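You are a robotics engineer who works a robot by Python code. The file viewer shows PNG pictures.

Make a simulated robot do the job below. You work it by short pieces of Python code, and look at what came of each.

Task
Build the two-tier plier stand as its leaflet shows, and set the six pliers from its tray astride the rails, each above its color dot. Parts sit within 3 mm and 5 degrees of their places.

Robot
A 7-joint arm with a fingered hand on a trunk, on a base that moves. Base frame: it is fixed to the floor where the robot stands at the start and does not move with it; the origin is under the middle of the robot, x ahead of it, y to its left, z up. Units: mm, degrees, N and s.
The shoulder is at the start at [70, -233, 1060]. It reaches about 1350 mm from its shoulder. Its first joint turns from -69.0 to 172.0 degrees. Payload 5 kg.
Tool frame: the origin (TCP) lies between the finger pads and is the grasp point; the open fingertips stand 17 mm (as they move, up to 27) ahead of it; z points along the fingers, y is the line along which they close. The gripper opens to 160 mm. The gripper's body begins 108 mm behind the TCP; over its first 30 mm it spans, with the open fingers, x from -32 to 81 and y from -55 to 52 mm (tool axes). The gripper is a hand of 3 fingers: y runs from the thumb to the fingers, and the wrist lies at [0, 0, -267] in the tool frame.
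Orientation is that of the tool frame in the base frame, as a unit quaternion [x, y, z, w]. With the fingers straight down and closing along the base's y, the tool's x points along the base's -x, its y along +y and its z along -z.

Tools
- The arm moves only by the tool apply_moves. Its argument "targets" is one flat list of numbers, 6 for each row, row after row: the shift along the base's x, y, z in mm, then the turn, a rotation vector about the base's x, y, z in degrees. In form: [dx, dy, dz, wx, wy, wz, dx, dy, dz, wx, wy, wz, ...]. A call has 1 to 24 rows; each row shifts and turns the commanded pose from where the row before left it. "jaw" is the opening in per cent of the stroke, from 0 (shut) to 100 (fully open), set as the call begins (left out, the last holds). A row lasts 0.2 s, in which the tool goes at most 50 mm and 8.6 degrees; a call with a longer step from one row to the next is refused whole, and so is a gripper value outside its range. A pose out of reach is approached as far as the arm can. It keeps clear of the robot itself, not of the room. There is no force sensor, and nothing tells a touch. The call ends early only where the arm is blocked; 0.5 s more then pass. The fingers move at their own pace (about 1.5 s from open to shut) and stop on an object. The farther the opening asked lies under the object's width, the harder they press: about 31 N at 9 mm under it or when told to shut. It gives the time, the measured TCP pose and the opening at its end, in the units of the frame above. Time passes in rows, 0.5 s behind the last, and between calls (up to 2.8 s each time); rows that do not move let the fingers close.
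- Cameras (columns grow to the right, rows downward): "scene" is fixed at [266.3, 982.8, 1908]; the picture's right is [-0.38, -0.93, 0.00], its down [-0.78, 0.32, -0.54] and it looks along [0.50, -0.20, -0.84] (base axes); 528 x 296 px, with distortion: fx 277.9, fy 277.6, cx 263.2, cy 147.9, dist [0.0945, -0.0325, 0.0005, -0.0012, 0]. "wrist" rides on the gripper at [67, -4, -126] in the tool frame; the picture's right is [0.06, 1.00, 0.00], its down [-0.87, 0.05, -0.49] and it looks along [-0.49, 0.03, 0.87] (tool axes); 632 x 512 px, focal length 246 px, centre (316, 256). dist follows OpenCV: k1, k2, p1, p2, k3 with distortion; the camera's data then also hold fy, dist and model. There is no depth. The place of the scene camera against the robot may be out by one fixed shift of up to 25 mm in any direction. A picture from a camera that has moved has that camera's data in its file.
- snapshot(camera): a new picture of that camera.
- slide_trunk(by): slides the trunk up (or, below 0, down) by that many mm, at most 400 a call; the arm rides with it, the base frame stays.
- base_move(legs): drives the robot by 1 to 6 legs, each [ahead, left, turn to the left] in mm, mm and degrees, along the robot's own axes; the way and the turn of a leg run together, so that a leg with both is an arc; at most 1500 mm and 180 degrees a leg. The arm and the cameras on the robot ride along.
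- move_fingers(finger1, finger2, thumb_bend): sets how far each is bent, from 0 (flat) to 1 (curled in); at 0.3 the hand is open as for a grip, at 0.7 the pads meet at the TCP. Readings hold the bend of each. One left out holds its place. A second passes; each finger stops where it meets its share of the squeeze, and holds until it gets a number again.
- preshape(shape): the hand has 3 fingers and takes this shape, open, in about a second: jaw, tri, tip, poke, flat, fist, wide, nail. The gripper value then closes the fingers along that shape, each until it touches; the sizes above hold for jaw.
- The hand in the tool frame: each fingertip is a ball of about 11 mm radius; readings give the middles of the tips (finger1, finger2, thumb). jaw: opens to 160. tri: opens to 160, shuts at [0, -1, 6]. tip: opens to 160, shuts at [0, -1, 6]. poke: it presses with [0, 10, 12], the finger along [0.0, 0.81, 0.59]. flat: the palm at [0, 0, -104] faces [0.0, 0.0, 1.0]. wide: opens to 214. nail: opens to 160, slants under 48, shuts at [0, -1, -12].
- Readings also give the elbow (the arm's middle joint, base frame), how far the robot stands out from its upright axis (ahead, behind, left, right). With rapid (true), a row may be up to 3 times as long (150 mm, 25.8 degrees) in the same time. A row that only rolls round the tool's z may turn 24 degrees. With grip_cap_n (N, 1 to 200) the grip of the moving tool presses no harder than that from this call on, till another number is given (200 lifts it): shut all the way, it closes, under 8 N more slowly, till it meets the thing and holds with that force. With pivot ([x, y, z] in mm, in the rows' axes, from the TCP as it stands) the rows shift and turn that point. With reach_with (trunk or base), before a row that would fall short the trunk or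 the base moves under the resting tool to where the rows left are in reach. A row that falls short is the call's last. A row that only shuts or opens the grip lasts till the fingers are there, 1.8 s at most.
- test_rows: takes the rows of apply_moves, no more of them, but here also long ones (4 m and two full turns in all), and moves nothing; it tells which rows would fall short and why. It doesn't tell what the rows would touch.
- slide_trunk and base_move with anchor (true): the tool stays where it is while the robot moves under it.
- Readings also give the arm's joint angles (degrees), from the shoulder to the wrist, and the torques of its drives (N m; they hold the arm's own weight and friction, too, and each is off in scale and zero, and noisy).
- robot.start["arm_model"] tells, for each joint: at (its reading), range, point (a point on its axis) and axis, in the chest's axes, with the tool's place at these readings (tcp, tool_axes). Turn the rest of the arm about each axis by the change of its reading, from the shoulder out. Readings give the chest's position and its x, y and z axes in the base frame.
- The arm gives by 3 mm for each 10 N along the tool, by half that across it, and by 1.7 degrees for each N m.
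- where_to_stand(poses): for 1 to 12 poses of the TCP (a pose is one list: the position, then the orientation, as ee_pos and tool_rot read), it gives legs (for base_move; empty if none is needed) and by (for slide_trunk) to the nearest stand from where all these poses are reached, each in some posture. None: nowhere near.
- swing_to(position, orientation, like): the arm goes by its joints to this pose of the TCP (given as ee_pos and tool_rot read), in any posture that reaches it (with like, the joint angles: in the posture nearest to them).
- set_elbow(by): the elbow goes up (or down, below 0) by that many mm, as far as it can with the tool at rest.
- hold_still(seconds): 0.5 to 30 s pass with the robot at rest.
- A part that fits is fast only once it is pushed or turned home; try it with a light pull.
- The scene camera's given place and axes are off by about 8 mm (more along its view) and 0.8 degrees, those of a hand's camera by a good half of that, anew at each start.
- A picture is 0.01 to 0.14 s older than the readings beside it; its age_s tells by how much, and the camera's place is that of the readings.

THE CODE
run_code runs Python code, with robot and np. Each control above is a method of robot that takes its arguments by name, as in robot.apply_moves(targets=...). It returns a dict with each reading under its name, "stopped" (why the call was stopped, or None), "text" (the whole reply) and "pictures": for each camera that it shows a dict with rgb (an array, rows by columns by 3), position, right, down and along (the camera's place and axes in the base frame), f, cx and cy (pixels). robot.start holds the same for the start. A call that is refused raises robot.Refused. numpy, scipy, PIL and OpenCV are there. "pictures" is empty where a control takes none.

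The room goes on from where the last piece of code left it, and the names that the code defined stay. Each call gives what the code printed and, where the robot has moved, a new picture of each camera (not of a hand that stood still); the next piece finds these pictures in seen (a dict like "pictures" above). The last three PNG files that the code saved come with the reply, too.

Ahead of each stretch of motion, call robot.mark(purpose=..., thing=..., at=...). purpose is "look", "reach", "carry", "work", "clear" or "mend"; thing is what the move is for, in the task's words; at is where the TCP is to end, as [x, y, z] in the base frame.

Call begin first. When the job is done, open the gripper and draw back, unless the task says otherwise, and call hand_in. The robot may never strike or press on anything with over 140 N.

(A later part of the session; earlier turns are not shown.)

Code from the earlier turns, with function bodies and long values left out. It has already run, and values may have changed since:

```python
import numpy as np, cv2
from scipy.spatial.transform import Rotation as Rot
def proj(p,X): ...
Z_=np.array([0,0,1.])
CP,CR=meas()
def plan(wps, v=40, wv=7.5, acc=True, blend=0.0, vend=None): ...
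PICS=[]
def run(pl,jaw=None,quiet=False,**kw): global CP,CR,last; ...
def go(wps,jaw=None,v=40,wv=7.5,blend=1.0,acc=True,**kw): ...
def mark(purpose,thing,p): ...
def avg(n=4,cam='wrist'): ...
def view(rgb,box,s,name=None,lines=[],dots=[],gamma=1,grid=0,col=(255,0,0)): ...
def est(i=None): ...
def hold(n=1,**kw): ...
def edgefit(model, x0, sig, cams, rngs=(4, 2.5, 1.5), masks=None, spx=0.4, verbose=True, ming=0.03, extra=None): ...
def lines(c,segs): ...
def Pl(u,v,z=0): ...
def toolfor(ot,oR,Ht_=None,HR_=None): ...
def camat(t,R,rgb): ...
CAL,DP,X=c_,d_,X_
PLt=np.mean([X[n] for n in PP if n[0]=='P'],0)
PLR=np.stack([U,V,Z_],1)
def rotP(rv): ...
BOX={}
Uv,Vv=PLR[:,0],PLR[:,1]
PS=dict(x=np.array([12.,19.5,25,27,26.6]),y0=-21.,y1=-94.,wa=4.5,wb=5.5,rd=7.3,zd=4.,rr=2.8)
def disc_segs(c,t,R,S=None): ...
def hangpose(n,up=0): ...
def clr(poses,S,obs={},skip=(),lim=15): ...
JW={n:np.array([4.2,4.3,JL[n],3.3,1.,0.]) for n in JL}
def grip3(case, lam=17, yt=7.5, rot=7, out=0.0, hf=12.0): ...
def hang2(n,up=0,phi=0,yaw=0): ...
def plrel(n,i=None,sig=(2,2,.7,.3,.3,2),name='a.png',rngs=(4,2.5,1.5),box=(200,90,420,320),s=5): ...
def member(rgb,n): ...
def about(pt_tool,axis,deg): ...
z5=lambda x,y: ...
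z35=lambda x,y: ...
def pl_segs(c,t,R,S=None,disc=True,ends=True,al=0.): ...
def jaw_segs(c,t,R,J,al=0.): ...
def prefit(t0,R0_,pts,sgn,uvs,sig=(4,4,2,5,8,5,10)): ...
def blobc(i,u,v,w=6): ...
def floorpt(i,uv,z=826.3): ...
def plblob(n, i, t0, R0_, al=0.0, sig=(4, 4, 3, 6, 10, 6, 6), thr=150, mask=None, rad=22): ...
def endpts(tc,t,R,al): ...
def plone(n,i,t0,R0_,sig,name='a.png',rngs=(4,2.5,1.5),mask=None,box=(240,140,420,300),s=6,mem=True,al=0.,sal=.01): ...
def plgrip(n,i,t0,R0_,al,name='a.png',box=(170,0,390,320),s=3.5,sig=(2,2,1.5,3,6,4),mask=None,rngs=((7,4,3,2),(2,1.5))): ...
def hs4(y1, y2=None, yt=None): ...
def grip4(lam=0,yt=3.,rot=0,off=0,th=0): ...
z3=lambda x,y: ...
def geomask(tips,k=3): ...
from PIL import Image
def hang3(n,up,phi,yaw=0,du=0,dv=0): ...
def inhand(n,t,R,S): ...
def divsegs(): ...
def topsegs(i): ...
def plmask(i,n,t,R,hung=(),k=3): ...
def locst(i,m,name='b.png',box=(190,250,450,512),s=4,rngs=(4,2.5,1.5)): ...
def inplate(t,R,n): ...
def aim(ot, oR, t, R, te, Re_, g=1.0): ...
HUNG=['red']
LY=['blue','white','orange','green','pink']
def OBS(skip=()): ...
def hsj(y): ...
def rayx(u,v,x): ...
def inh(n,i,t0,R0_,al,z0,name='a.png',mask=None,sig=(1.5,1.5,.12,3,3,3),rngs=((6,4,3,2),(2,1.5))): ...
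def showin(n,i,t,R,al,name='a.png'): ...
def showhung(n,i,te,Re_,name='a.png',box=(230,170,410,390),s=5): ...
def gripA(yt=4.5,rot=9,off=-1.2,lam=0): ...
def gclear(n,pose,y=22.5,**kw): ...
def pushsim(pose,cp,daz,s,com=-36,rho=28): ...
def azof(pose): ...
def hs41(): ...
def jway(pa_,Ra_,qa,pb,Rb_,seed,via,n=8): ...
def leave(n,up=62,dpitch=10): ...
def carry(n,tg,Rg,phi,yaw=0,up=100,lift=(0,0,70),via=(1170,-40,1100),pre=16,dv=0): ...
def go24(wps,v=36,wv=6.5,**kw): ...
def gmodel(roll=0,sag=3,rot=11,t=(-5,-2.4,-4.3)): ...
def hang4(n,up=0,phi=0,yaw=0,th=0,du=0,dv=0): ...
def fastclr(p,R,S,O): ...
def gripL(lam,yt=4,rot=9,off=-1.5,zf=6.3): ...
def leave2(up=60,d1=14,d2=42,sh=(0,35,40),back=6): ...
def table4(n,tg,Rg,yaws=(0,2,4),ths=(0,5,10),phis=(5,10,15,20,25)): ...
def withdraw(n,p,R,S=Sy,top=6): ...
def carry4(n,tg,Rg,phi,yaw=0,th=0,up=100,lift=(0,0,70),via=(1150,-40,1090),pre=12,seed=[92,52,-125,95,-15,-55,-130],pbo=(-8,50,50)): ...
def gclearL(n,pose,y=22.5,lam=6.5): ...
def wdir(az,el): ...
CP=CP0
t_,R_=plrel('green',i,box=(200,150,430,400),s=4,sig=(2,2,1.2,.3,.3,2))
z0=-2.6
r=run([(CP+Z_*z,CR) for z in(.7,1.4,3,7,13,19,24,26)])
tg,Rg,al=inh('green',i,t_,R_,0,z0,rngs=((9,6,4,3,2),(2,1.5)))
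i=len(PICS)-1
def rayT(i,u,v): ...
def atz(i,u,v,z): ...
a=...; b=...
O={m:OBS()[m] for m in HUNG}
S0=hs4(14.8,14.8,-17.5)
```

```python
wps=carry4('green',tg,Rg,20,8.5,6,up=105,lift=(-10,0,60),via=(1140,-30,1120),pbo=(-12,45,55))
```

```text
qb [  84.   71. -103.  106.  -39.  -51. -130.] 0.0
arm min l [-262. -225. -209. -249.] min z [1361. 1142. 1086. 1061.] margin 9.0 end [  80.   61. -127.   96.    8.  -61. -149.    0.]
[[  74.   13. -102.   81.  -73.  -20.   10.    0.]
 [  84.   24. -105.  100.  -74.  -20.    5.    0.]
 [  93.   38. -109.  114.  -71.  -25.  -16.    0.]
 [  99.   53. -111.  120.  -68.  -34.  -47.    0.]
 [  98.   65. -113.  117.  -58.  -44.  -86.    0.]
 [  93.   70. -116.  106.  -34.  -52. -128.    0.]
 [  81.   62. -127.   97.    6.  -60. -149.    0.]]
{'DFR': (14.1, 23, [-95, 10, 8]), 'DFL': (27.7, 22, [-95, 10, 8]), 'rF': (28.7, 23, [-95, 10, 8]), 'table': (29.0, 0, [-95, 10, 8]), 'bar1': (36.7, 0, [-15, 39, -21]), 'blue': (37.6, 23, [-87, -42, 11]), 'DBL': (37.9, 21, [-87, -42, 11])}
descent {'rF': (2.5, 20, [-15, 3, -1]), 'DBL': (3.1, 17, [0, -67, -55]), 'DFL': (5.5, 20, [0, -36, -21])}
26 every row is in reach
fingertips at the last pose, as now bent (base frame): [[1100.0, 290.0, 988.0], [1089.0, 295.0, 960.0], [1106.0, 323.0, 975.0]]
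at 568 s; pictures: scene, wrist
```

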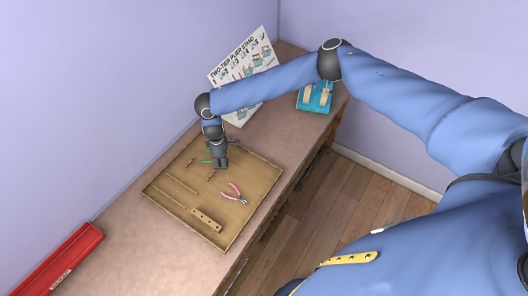

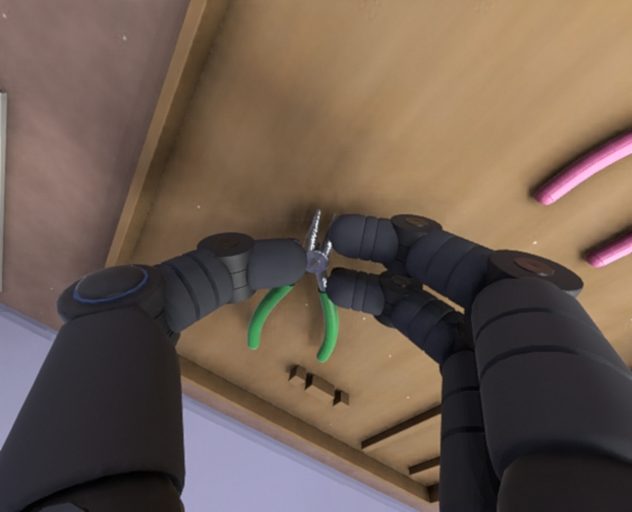

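```python
r=go24(wps)
print(r['fingertips'],r['bend'])
member.bg='stand'
avg();i=len(PICS)-1;tg2,Rg2,al=inh('green',i,tg,Rg,al,z0);print(tg2-tg,Rot.from_matrix(Rg.T@Rg2).as_rotvec(degrees=True))
te,Re_=locst(i,plmask(i,'green',tg2,Rg2,hung=HUNG),box=(130,200,450,512));inplate(te+Re_@tg2,Re_@Rg2,'green');print(CP-te)
```

```text
rows 24 1.08
t 573.3 pos [1084.83 -419.02 1065.  ] err [-4.44 -2.41 -1.06] rot err [-0.01  0.28 -0.32] gap 8.6 q [92.9, 65.8, -129.6, 100.7, -6.8, -58.3, -143.1] stopped None
[[15.0, 14.8, -12.1], [-15.1, 14.6, -12.2], [0.1, -17.7, -13.3]] [0.73, 0.73, 0.59]
pic 238
d [-0.5  -0.65 -0.03 -0.45  0.46 -0.58 -0.4 ] hinge 1.1 n [57, 5] ends [1.  0.9]
d [ 0.07  0.03 -0.03 -0.07  0.05 -0.06 -0.41] hinge 1.2 n [57, 5] ends [0.8 0.8]
world [1085.04 -415.02 1062.59] pitch 68.4 roll -9.0 tips in plier [[13.8, 22.8, 6.4], [19.0, -6.7, 10.1], [-15.5, 2.8, 11.1]]
[-0.5  -0.52  0.11] [-0.52  0.52 -0.64]
fit [-0.4  -0.66 -0.12  0.15 -0.16  0.2 ] sd [0.12 0.11 0.21 0.05 0.04 0.04] n 262 med 0.13
green pivot from slot (u,v,z) [ 41.8 -17.4 107. ] lean along rail 20.8 lean across -6.5 yaw 6.1
[4.5 3.7 1.1]
at 573 s; pictures: scene, wrist, a.png, b.png
```

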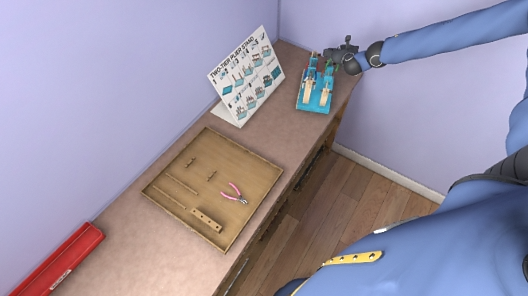

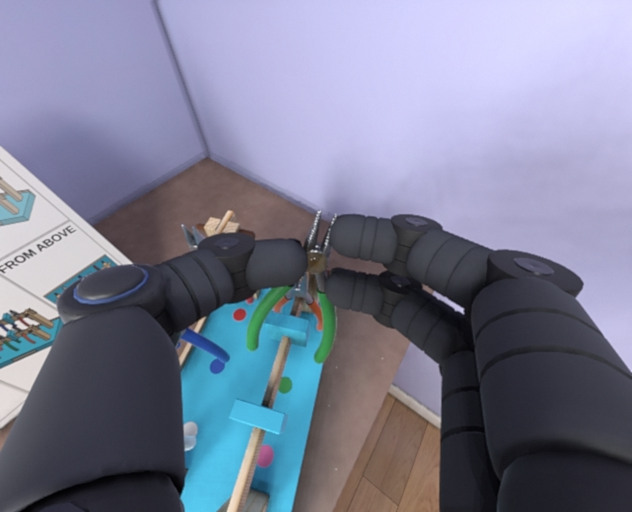

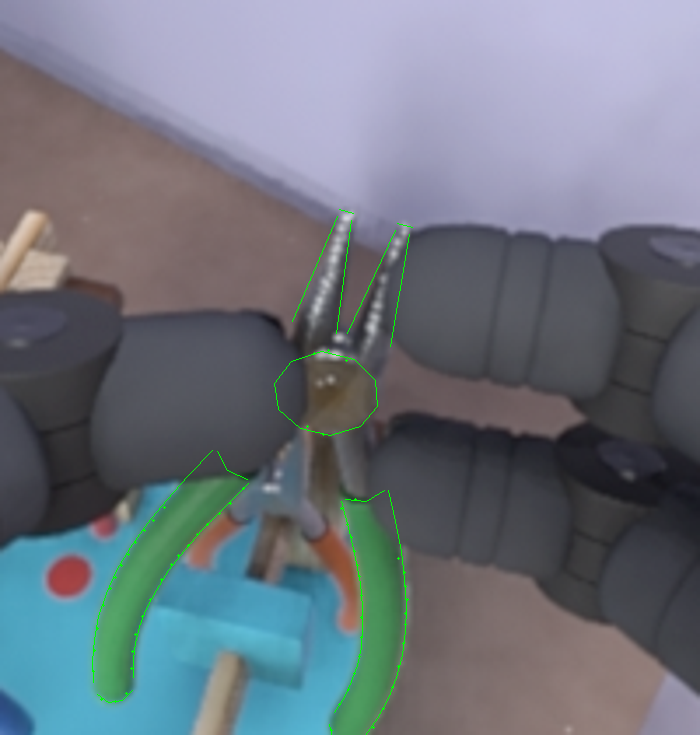

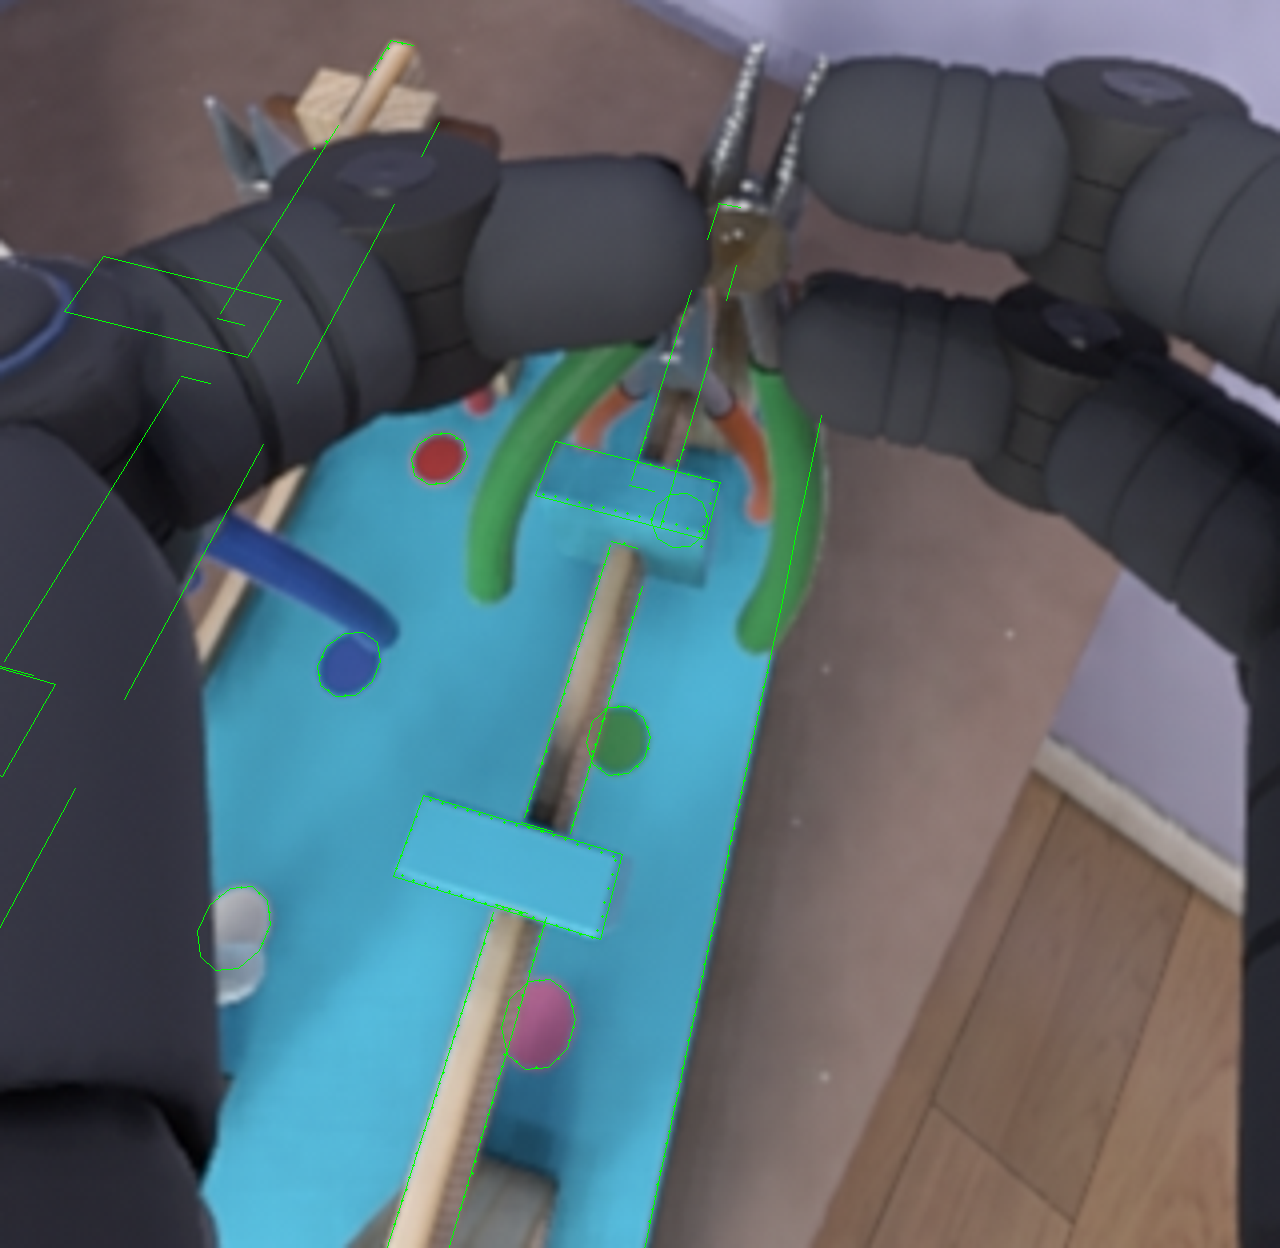

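```python
Sy=hs4(21,21,-22.7)
for phi,yaw,th in((18,8.5,6),(20,8.5,6),(22,8.5,6),(20,9.5,6),(20,8,8)):
    p,R=toolfor(*hang4('green',1.3,phi,yaw,th),tg2,Rg2);print(phi,yaw,th,clr([(p,R)],S0,O,lim=6),'|',clr([(p,R)],Sy,O,lim=5))
goal=hang4('green',24,20,9,6,dv=-4.5)
p1,R1=aim(*goal,tg2,Rg2,te,Re_,.45)
dp_=p1-toolfor(*goal,tg2,Rg2)[0]
print(clr([(p-dp_,R) for p,R in plan([(p1,R1)],v=6)],inhand('green',tg2,Rg2,S0),O,lim=12))
r=go([(p1,R1)],v=20)
print(r['fingertips'],r['joint torques'])
avg();i=len(PICS)-1
te,Re_=locst(i,plmask(i,'green',tg2,Rg2,hung=HUNG),box=(0,120,450,512),s=2.6);inplate(te+Re_@tg2,Re_@Rg2,'green');print(CP-te)
print(clr([(te,Re_)],inhand('green',tg2,Rg2,S0),O,lim=12))
showin('green',i,tg2,Rg2,al)
```

```text
18 8.5 6 {'DFL': (2.5, 0, [0, -31, -19]), 'DBL': (5.5, 0, [0, -61, -49])} | {'white': (3.6, 0, [0, -70, -57]), 'DBL': (3.8, 0, [0, -65, -50]), 'DFL': (4.4, 0, [0, -36, -19])}
20 8.5 6 {'DFL': (3.3, 0, [0, -36, -21]), 'DBL': (4.8, 0, [0, -67, -55])} | {'DBL': (3.1, 0, [0, -65, -50])}
22 8.5 6 {'DBL': (3.8, 0, [0, -67, -55]), 'DFL': (4.2, 0, [0, -36, -21])} | {'DBL': (2.4, 0, [0, -65, -50])}
20 9.5 6 {'DFL': (2.8, 0, [0, -36, -21])} | {'DBL': (4.4, 0, [0, -65, -50]), 'DFL': (4.5, 0, [0, -36, -19])}
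20 8 8 {'DFL': (3.8, 0, [0, -36, -21]), 'DBL': (4.2, 0, [0, -67, -55])} | {'DBL': (2.7, 0, [0, -65, -50])}
{'rF': (5.2, 14, [-33, -24, 2]), 'DBL': (8.0, 14, [0, -67, -55]), 'DFL': (10.7, 13, [-71, -42, 8])}
t 575.7 pos [1083.65 -389.91  993.3 ] err [-1.29 -1.78  1.89] rot err [-0.22  0.09 -0.14] gap 8.6 q [85.7, 61.8, -131.5, 98.4, 5.1, -61.5, -147.4] stopped None
[[15.0, 14.8, -12.1], [-15.1, 14.6, -12.2], [0.1, -17.7, -13.3]] [35.72, 2.64, 14.42, 0.95, 2.69, -1.23, 0.24]
pic 239
fit [-1.31 -0.58 -0.22  0.13 -0.23  0.21] sd [0.05 0.03 0.05 0.03 0.02 0.02] n 396 med 0.17
green pivot from slot (u,v,z) [12.8 -9.2 34.5] lean along rail 19.8 lean across -6.1 yaw 6.7
[ 2.79  2.14 -1.13]
{'rF': (5.5, 0, [-33, -24, 2]), 'DBL': (9.3, 0, [0, -67, -55]), 'DFL': (10.2, 0, [-71, -42, 8])}
at 576 s; pictures: scene, wrist, b.png, a.png
```

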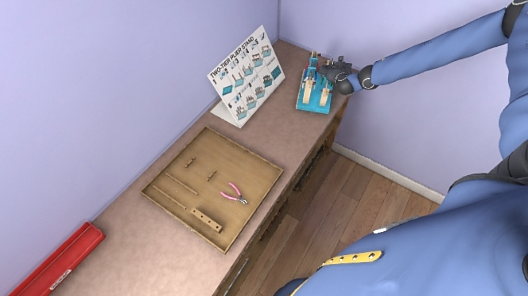

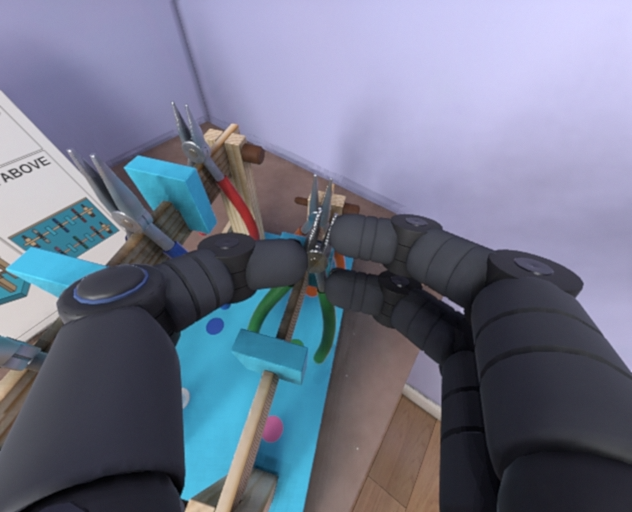

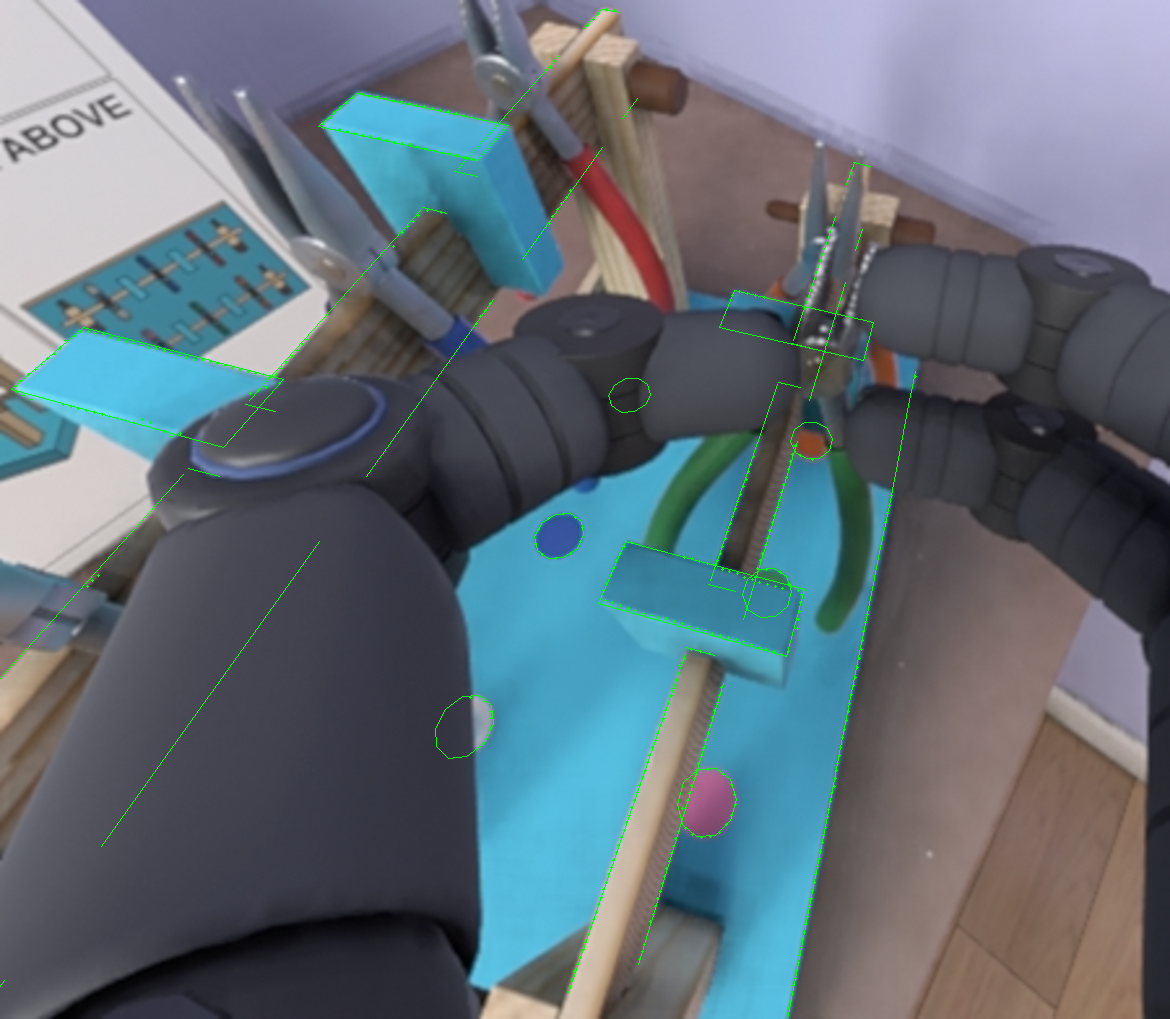

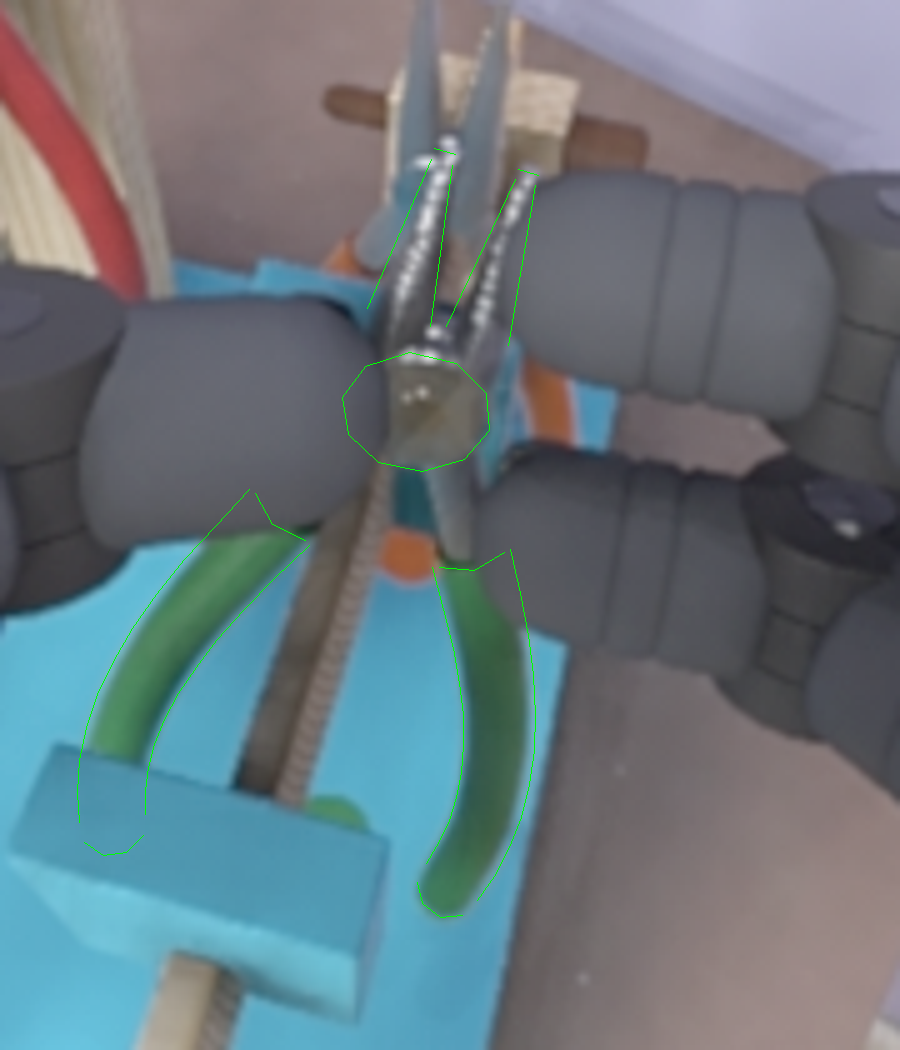

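```python
goal=hang4('green',1.6,20,9,6,du=-.8,dv=-.3)
p1,R1=aim(*goal,tg2,Rg2,te,Re_,.85);print((p1-CP)@PLR)
r=go([(p1,R1)],v=6)
print(r['fingertips'],r['joint torques'])
avg();i=len(PICS)-1
te,Re_=locst(i,plmask(i,'green',tg2,Rg2,hung=HUNG),box=(0,80,450,512),s=2.4);inplate(te+Re_@tg2,Re_@Rg2,'green');print(CP-te)
print(clr([(te,Re_)],inhand('green',tg2,Rg2,S0),O,lim=12),clr([(te,Re_)],Sy,O,lim=6));print((te+Re_@tg2-hang4('green',0,20,9,6)[0])@PLR)
showin('green',i,tg2,Rg2,al)
```

```text
[ -8.44   6.91 -22.39]
t 577.1 pos [1087.22 -380.34  970.1 ] err [-1.22 -2.55  1.09] rot err [-0.36 -0.1  -0.01] gap 7.5 q [83.8, 59.9, -132.2, 97.2, 7.0, -62.4, -146.9] stopped None
[[14.8, 13.5, -10.6], [-15.9, 14.0, -10.2], [0.1, -17.7, -13.3]] [36.13, 2.79, 14.62, 0.12, 2.66, -1.26, 0.21]
pic 240
fit [-0.96  0.21 -0.09  0.12 -0.12  0.13] sd [0.04 0.03 0.03 0.02 0.02 0.02] n 422 med 0.2
green pivot from slot (u,v,z) [ 4.1 -2.2 12. ] lean along rail 19.8 lean across -6.0 yaw 6.6
[ 2.72  1.87 -1.03]
{'rF': (0.4, 0, [-14, -11, -1]), 'DFL': (2.2, 0, [0, -36, -21]), 'DBL': (6.7, 0, [0, -61, -49]), 'white': (8.2, 0, [0, -67, -55])} {'DFL': (3.9, 0, [0, -36, -19]), 'DBL': (4.9, 0, [0, -65, -50]), 'white': (5.8, 0, [0, -70, -57])}
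[-0.33 -0.82  1.55]
at 577 s; pictures: scene, wrist, b.png, a.png
```

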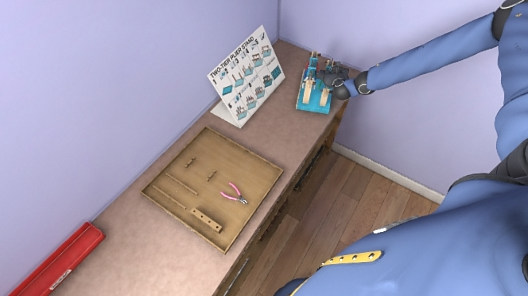

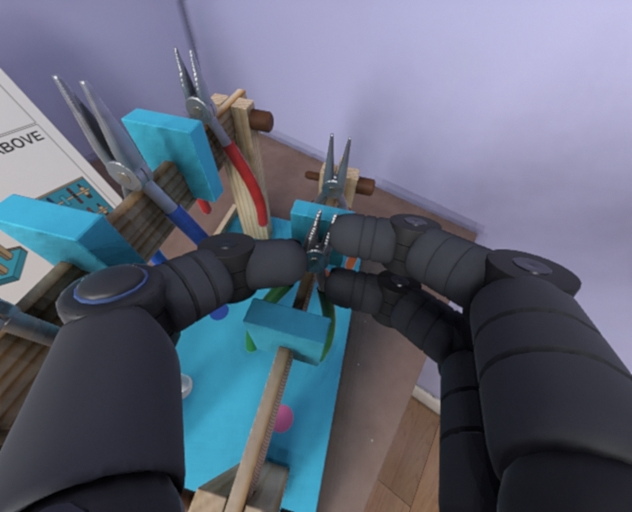

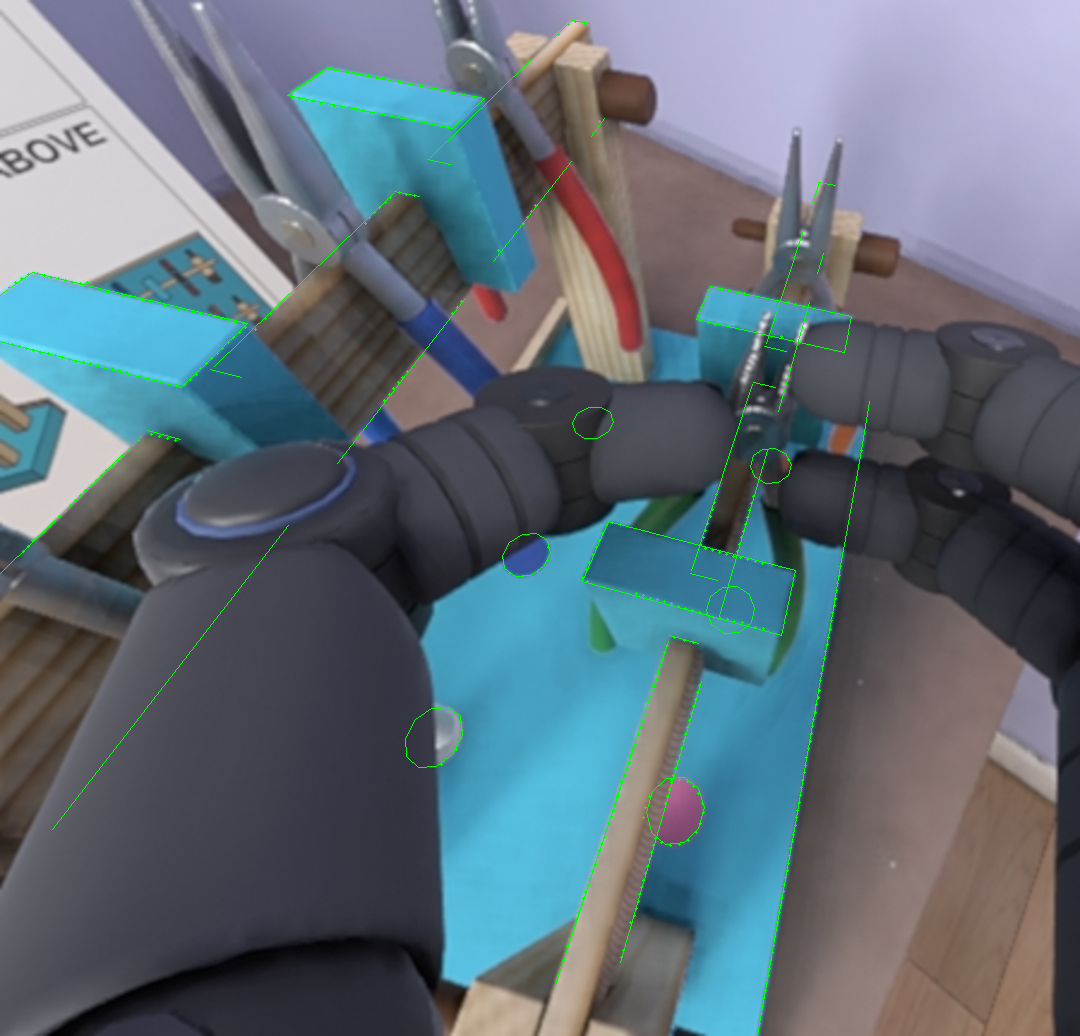

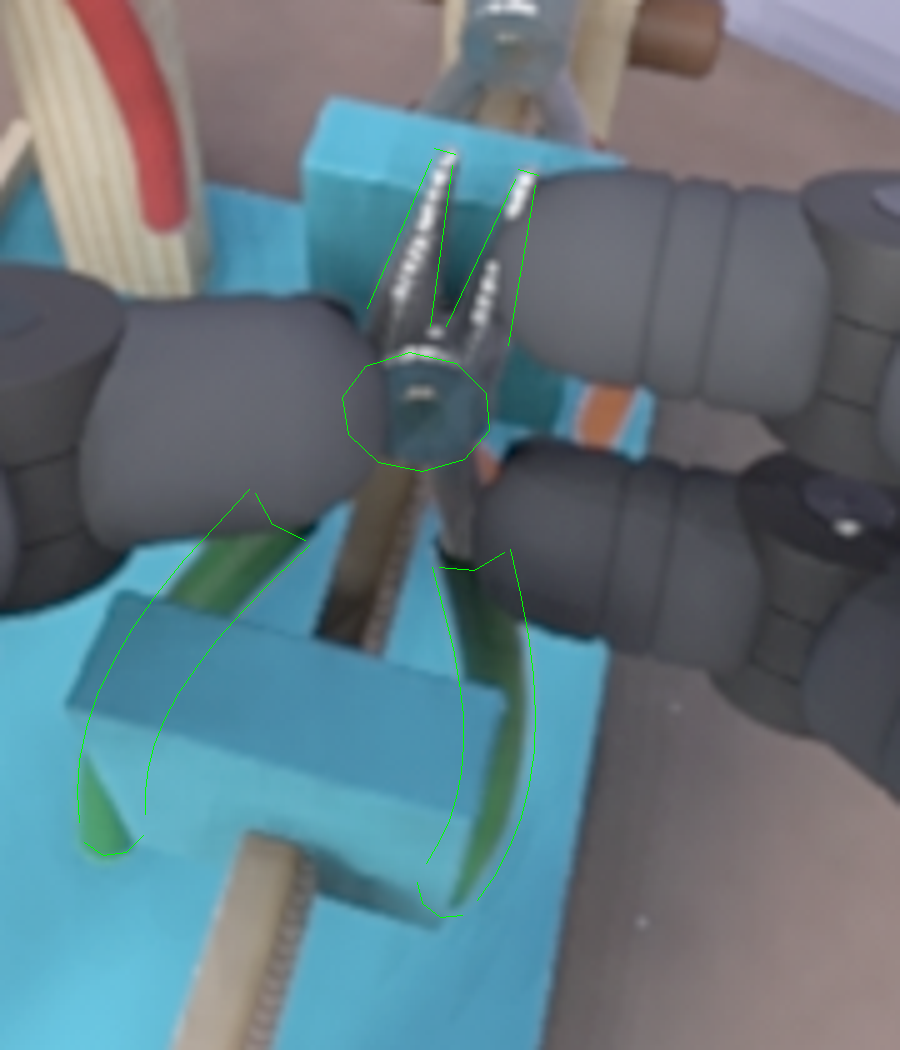

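```python
mark('clear','green pliers',CP);r=hold(4,jaw=15);print(r['fingertips']);HUNG.append('green');avg();i=len(PICS)-1
te,Re_=locst(i,plmask(i,None,None,None,hung=HUNG),name=None);showhung(['green','orange'],i,te,Re_,box=(230,120,410,390),s=4.5)
Sy=hs4(22.5,22.5,-24.3);withdraw('green',te,Re_,S=Sy,top=6)
```

```text
t 579.0 pos [1087.3  -380.39  970.5 ] err [-1.14 -2.61  1.49] rot err [-0.36 -0.1  -0.01] gap 23.3 q [83.8, 59.9, -132.1, 97.2, 6.9, -62.4, -146.9] stopped None
[[14.2, 23.0, -11.9], [-15.6, 22.5, -11.2], [-0.1, -24.2, -13.2]]
pic 241
fit [-1.08  0.19 -0.17  0.22 -0.18  0.16] sd [0.04 0.03 0.03 0.03 0.02 0.02] n 445 med 0.2
(4.5, 4.5, 'DFL', 2.9, -10, 60, 0)
(4.4, 5.0, 'DFL', 2.4, -10, 70, 0)
(4.4, 4.5, 'DFL', 2.4, -10, 70, 6)
(4.3, 4.3, 'DFL', 2.6, 0, 60, 0)
(4.2, 4.9, 'DFL', 2.2, 0, 70, 0)
(4.2, 4.4, 'DFL', 2.2, 0, 70, 6)
at 579 s; pictures: scene, wrist, a.png
```

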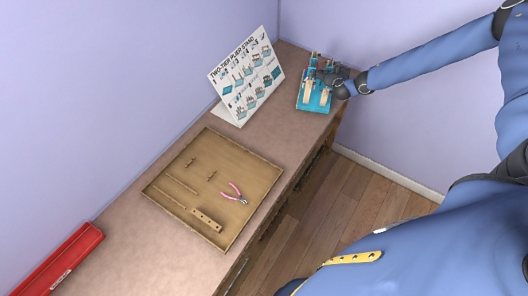

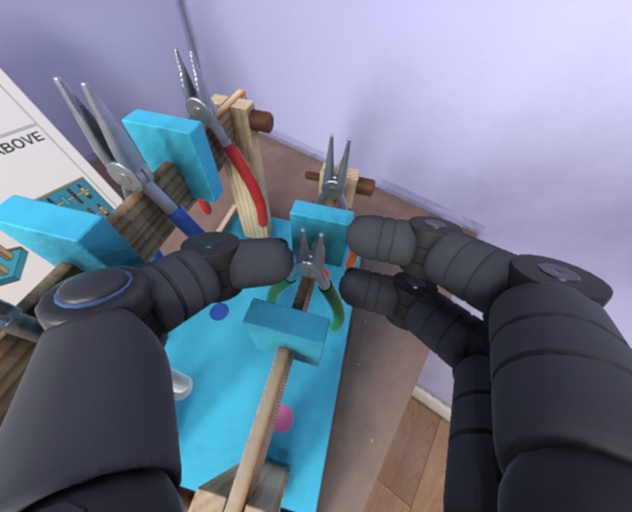

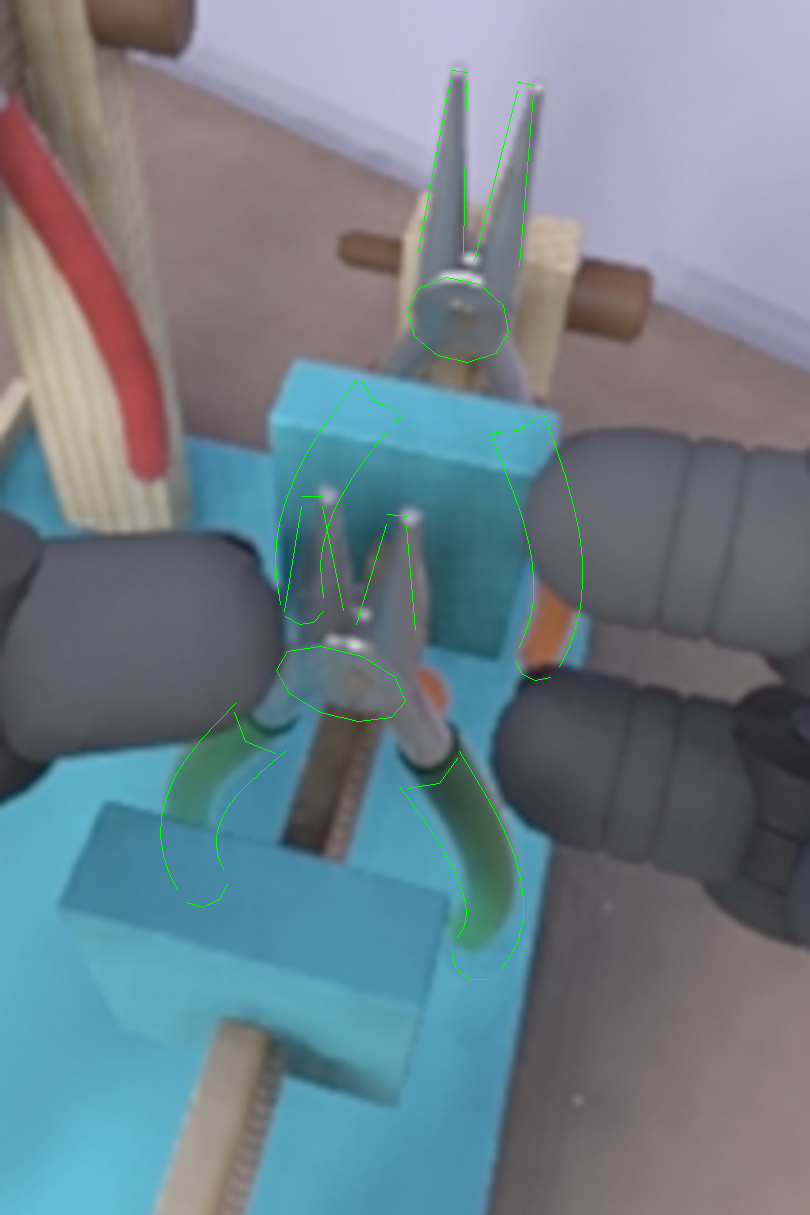

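```python
pA=CP+wdir(0,63)*48
r=go([(pA,CR)],v=11,blend=0)
avg();i=len(PICS)-1
te,Re_=locst(i,plmask(i,None,None,None,hung=HUNG),box=(0,80,450,512),s=2.4);showhung(['green','orange'],i,te,Re_,box=(230,150,410,400),s=4.5)
O={m:OBS()[m] for m in HUNG}
print({k:(((BOX[k][0]-PLt)@PLR).round(1),BOX[k][2]) for k in('pbL','pfL','bL','fL')})
Sx=hs4(19,19,-21)
for roll in(2,6):
  G=gmodel(roll,sag=6.5,rot=10.5,t=(-3.8,-2.5,-2.6))
  for yaw in(5,9,13):
    res=[]
    for phi in range(-15,41,5):
      for th in(-10,-5,0,5,10):
        res.append((*fastclr(*toolfor(*hang4('pink',1.3,phi,yaw,th),*G),Sx,O),phi,th))
    res.sort(reverse=True);print(roll,yaw,[(float(a),b,c_,d_) for a,b,c_,d_ in res[:6]])
```

```text
t 580.6 pos [1079.41 -358.55 1012.7 ] err [-1.35 -1.15  0.92] rot err [-0.38 -0.08 -0.16] gap 23.3 q [86.6, 62.9, -130.6, 103.2, 3.9, -65.1, -148.1] stopped None
pic 242
fit [-1.55 -0.69 -0.33  0.11 -0.2   0.36] sd [0.06 0.06 0.06 0.04 0.03 0.03] n 300 med 0.14
{'pbL': (array([-100.,   41.,  134.]), array([ 7., 29.,  7.])), 'pfL': (array([-100.,  -43.,   96.]), array([ 7., 29.,  7.])), 'bL': (array([-100.,   42.,   72.]), array([ 7., 15., 72.])), 'fL': (array([-100.,  -42.,   53.]), array([ 7., 15., 53.]))}
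2 5 [(2.2, 'pfL', -10, 5), (2.1, 'pfL', -15, 10), (2.1, 'pbL', 0, -5), (2.0, 'pbL', -5, 0), (1.9, 'pfL', 5, -10), (0.8, 'pbL', -10, 10)]
2 9 [(3.4, 'pfL', -10, 10), (2.4, 'pbL', -5, 5), (1.8, 'pbL', -5, 10), (1.2, 'pbL', 0, 0), (1.1, 'pfL', -5, 0), (1.1, 'pfL', -10, 5)]
2 13 [(4.6, 'fL', -5, 10), (4.0, 'pbL', 0, 10), (3.6, 'pbL', 0, 5), (3.3, 'pbL', 5, 10), (2.8, 'pfL', 0, 0), (2.8, 'pfL', -5, 5)]
6 5 [(3.6, 'pfL', -10, 10), (2.3, 'pbL', -5, 5), (1.8, 'pbL', -5, 10), (1.2, 'pfL', -5, 0), (1.2, 'pfL', -10, 5), (1.1, 'pfL', 0, -5)]
6 9 [(4.7, 'fL', -5, 10), (4.0, 'pbL', 0, 10), (3.5, 'pbL', 0, 5), (3.3, 'pbL', 5, 10), (2.9, 'pfL', 0, 0), (2.9, 'pfL', -5, 5)]
6 13 [(7.1, 'pbL', 5, 10), (6.6, 'pbL', 10, 10), (5.9, 'pbL', 5, 5), (5.8, 'fL', 0, 10), (5.4, 'pbL', 15, 10), (5.2, 'pfL', 5, 0)]
at 581 s; pictures: scene, wrist, b.png, a.png
```

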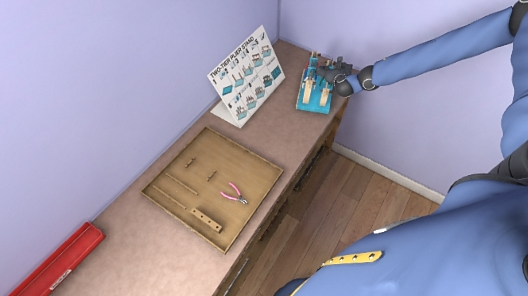

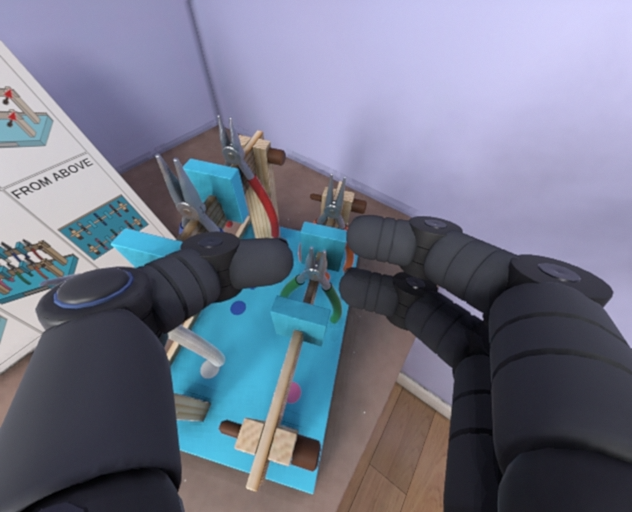

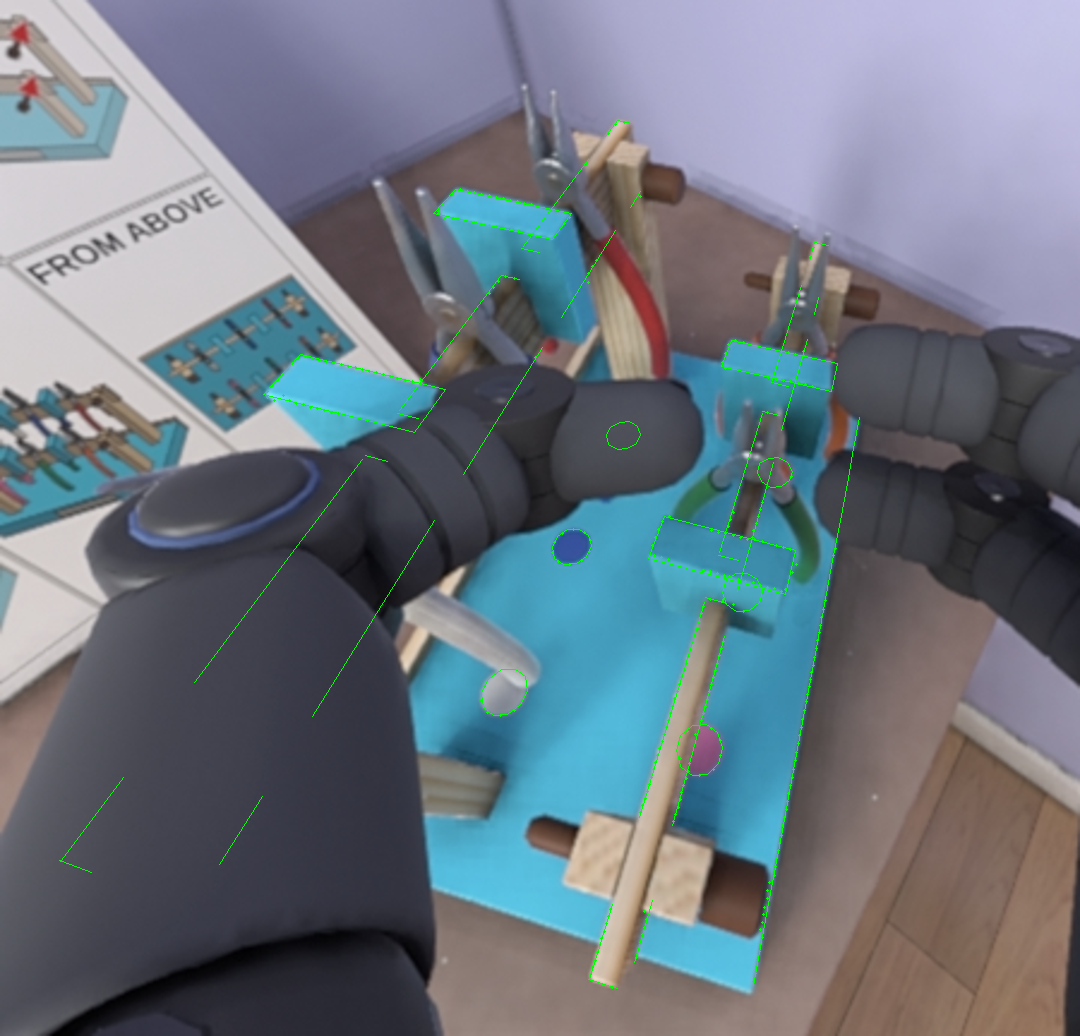

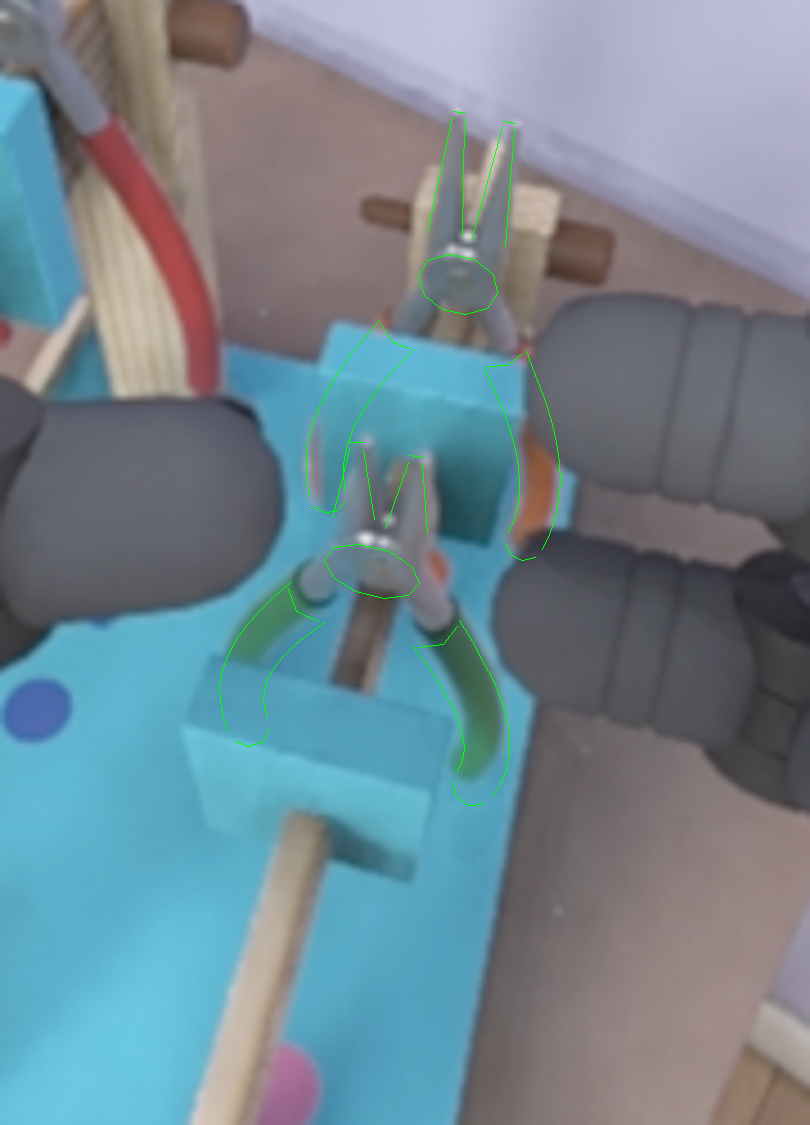

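```python
def hungfit(n,idx,name='a.png',box=None,s=6,held={},x0=None,extraocc=True):
    # pose of a hung plier from several pictures; x=(du,dv,dz,lean across,lean along,yaw,hinge)
    cs=[camat(*est(j),PICS[j]['rgb']) for j in idx];ms=[]
    for j,c in zip(idx,cs):
        m=(plmask(j,*held[j]) if j in held else geomask(PICS[j]['tips'])).astype(np.uint8)
        dn=np.linalg.norm(hangpose(n)[0]-c['position'])
        for b in('DBL','DBR','DFL','DFR','bL','fL','pbL','pfL','bR','fR'):
            o,Rb,h=BOX[b];P=o+np.array([[a,b_,c_] for a in(-1,1) for b_ in(-1,1) for c_ in(-1,1)])*(h+1)@Rb.T
            side=((c['position']-hangpose(n)[0])@Uv)*((o-hangpose(n)[0])@Uv)
            if side>0 and ((P-c['position'])@c['along']).min()>15: cv2.fillConvexPoly(m,cv2.convexHull(np.clip(proj(c,P),-3000,3000).astype(np.int32)),0)
        ms.append(m>0)
    def pose(x):
        t,R=hangpose(n,1.8);piv=t-Z_*13;Rp=rotP([0,x[4],0])@rotP([x[3],0,0])@rotP([0,0,x[5]]);return piv+Rp@(t-piv)+PLR@x[:3],Rp@R
    cams_=[dict(c,rgb=member(c['rgb'],n)) for c in cs]+cs;N=len(cs)
    def mod(x,j):
        t,R=pose(x)
        return pl_segs(cs[j],t,R,dict(PS,wa=PS['wa']-.2+x[7],wb=PS['wb']-.2+x[7]),disc=False,al=x[6]) if j<N else disc_segs(cs[j-N],t,R)
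    x=edgefit(mod,np.zeros(8) if x0 is None else x0,[2.5,.5,.7,3,4,4,1.5,.2],cams_,(6,4,2.5,1.5),masks=ms+ms,ming=.04)
    if name:
        ims=[]
        for k,c in enumerate(cs):
            t,R=pose(x);q=proj(c,t[None])[0].round().astype(int);bx=box or (q[0]-55,q[1]-60,q[0]+55,q[1]+100)
            ims.append(view(c['rgb'],tuple(int(v) for v in bx),s if N<3 else 4,lines=lines(c,mod(x,k)+mod(x,k+N)+jaw_segs(c,t,R,JW[n],x[6])),dots=[e[:,1:] for e in (edgefit.E[k],edgefit.E[k+N]) if len(e)],gamma=.75,col=(255,255,0)))
        Image.fromarray(np.hstack(ims)).save(name)
    return x
avg();j=len(PICS)-1;DP[j]=DP[i]
np.set_printoptions(precision=2,suppress=True)
x=hungfit('green',[242,j],'a.png');x=hungfit('green',[241],'b.png')
for n,idx in(('orange',[231]),('orange',[239,242]),('red',[239,240,242]),('blue',[239,240])): print(n,end=' ');hungfit(n,idx,None)
```

```text
pic 243
fit [ 1.24 -0.18  0.05  2.81 -0.38  4.87 -1.54 -1.37] sd [0.39 0.15 0.67 0.23 0.35 0.62 0.38 0.07] n 64 med 0.25
fit [ 1.82 -1.15 -0.36  2.55 -2.69 -1.93  0.26 -1.12] sd [0.42 0.17 0.67 0.2  0.31 0.72 0.26 0.09] n 30 med 0.28
orange fit [ 0.7  -0.46  0.    1.76  0.96  2.79  0.72 -0.54] sd [0.41 0.18 0.68 0.39 0.48 0.89 0.63 0.13] n 30 med 0.22
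orange fit [ 0.75 -0.35 -0.21  0.79 -2.64  2.48  0.59 -0.36] sd [0.62 0.18 0.63 0.46 0.77 1.4  0.75 0.15] n 23 med 0.42
red fit [-0.14 -0.24 -2.04  0.25  0.06  1.13 -0.15 -0.48] sd [0.35 0.26 0.25 0.17 0.19 0.37 0.28 0.04] n 130 med 0.17
blue fit [ 2.76 -0.56 -1.86 -0.45  0.44  1.23  0.4  -0.22] sd [0.18 0.27 0.26 0.33 0.21 0.38 0.54 0.05] n 74 med 0.26
at 581 s; pictures: a.png, b.png
```

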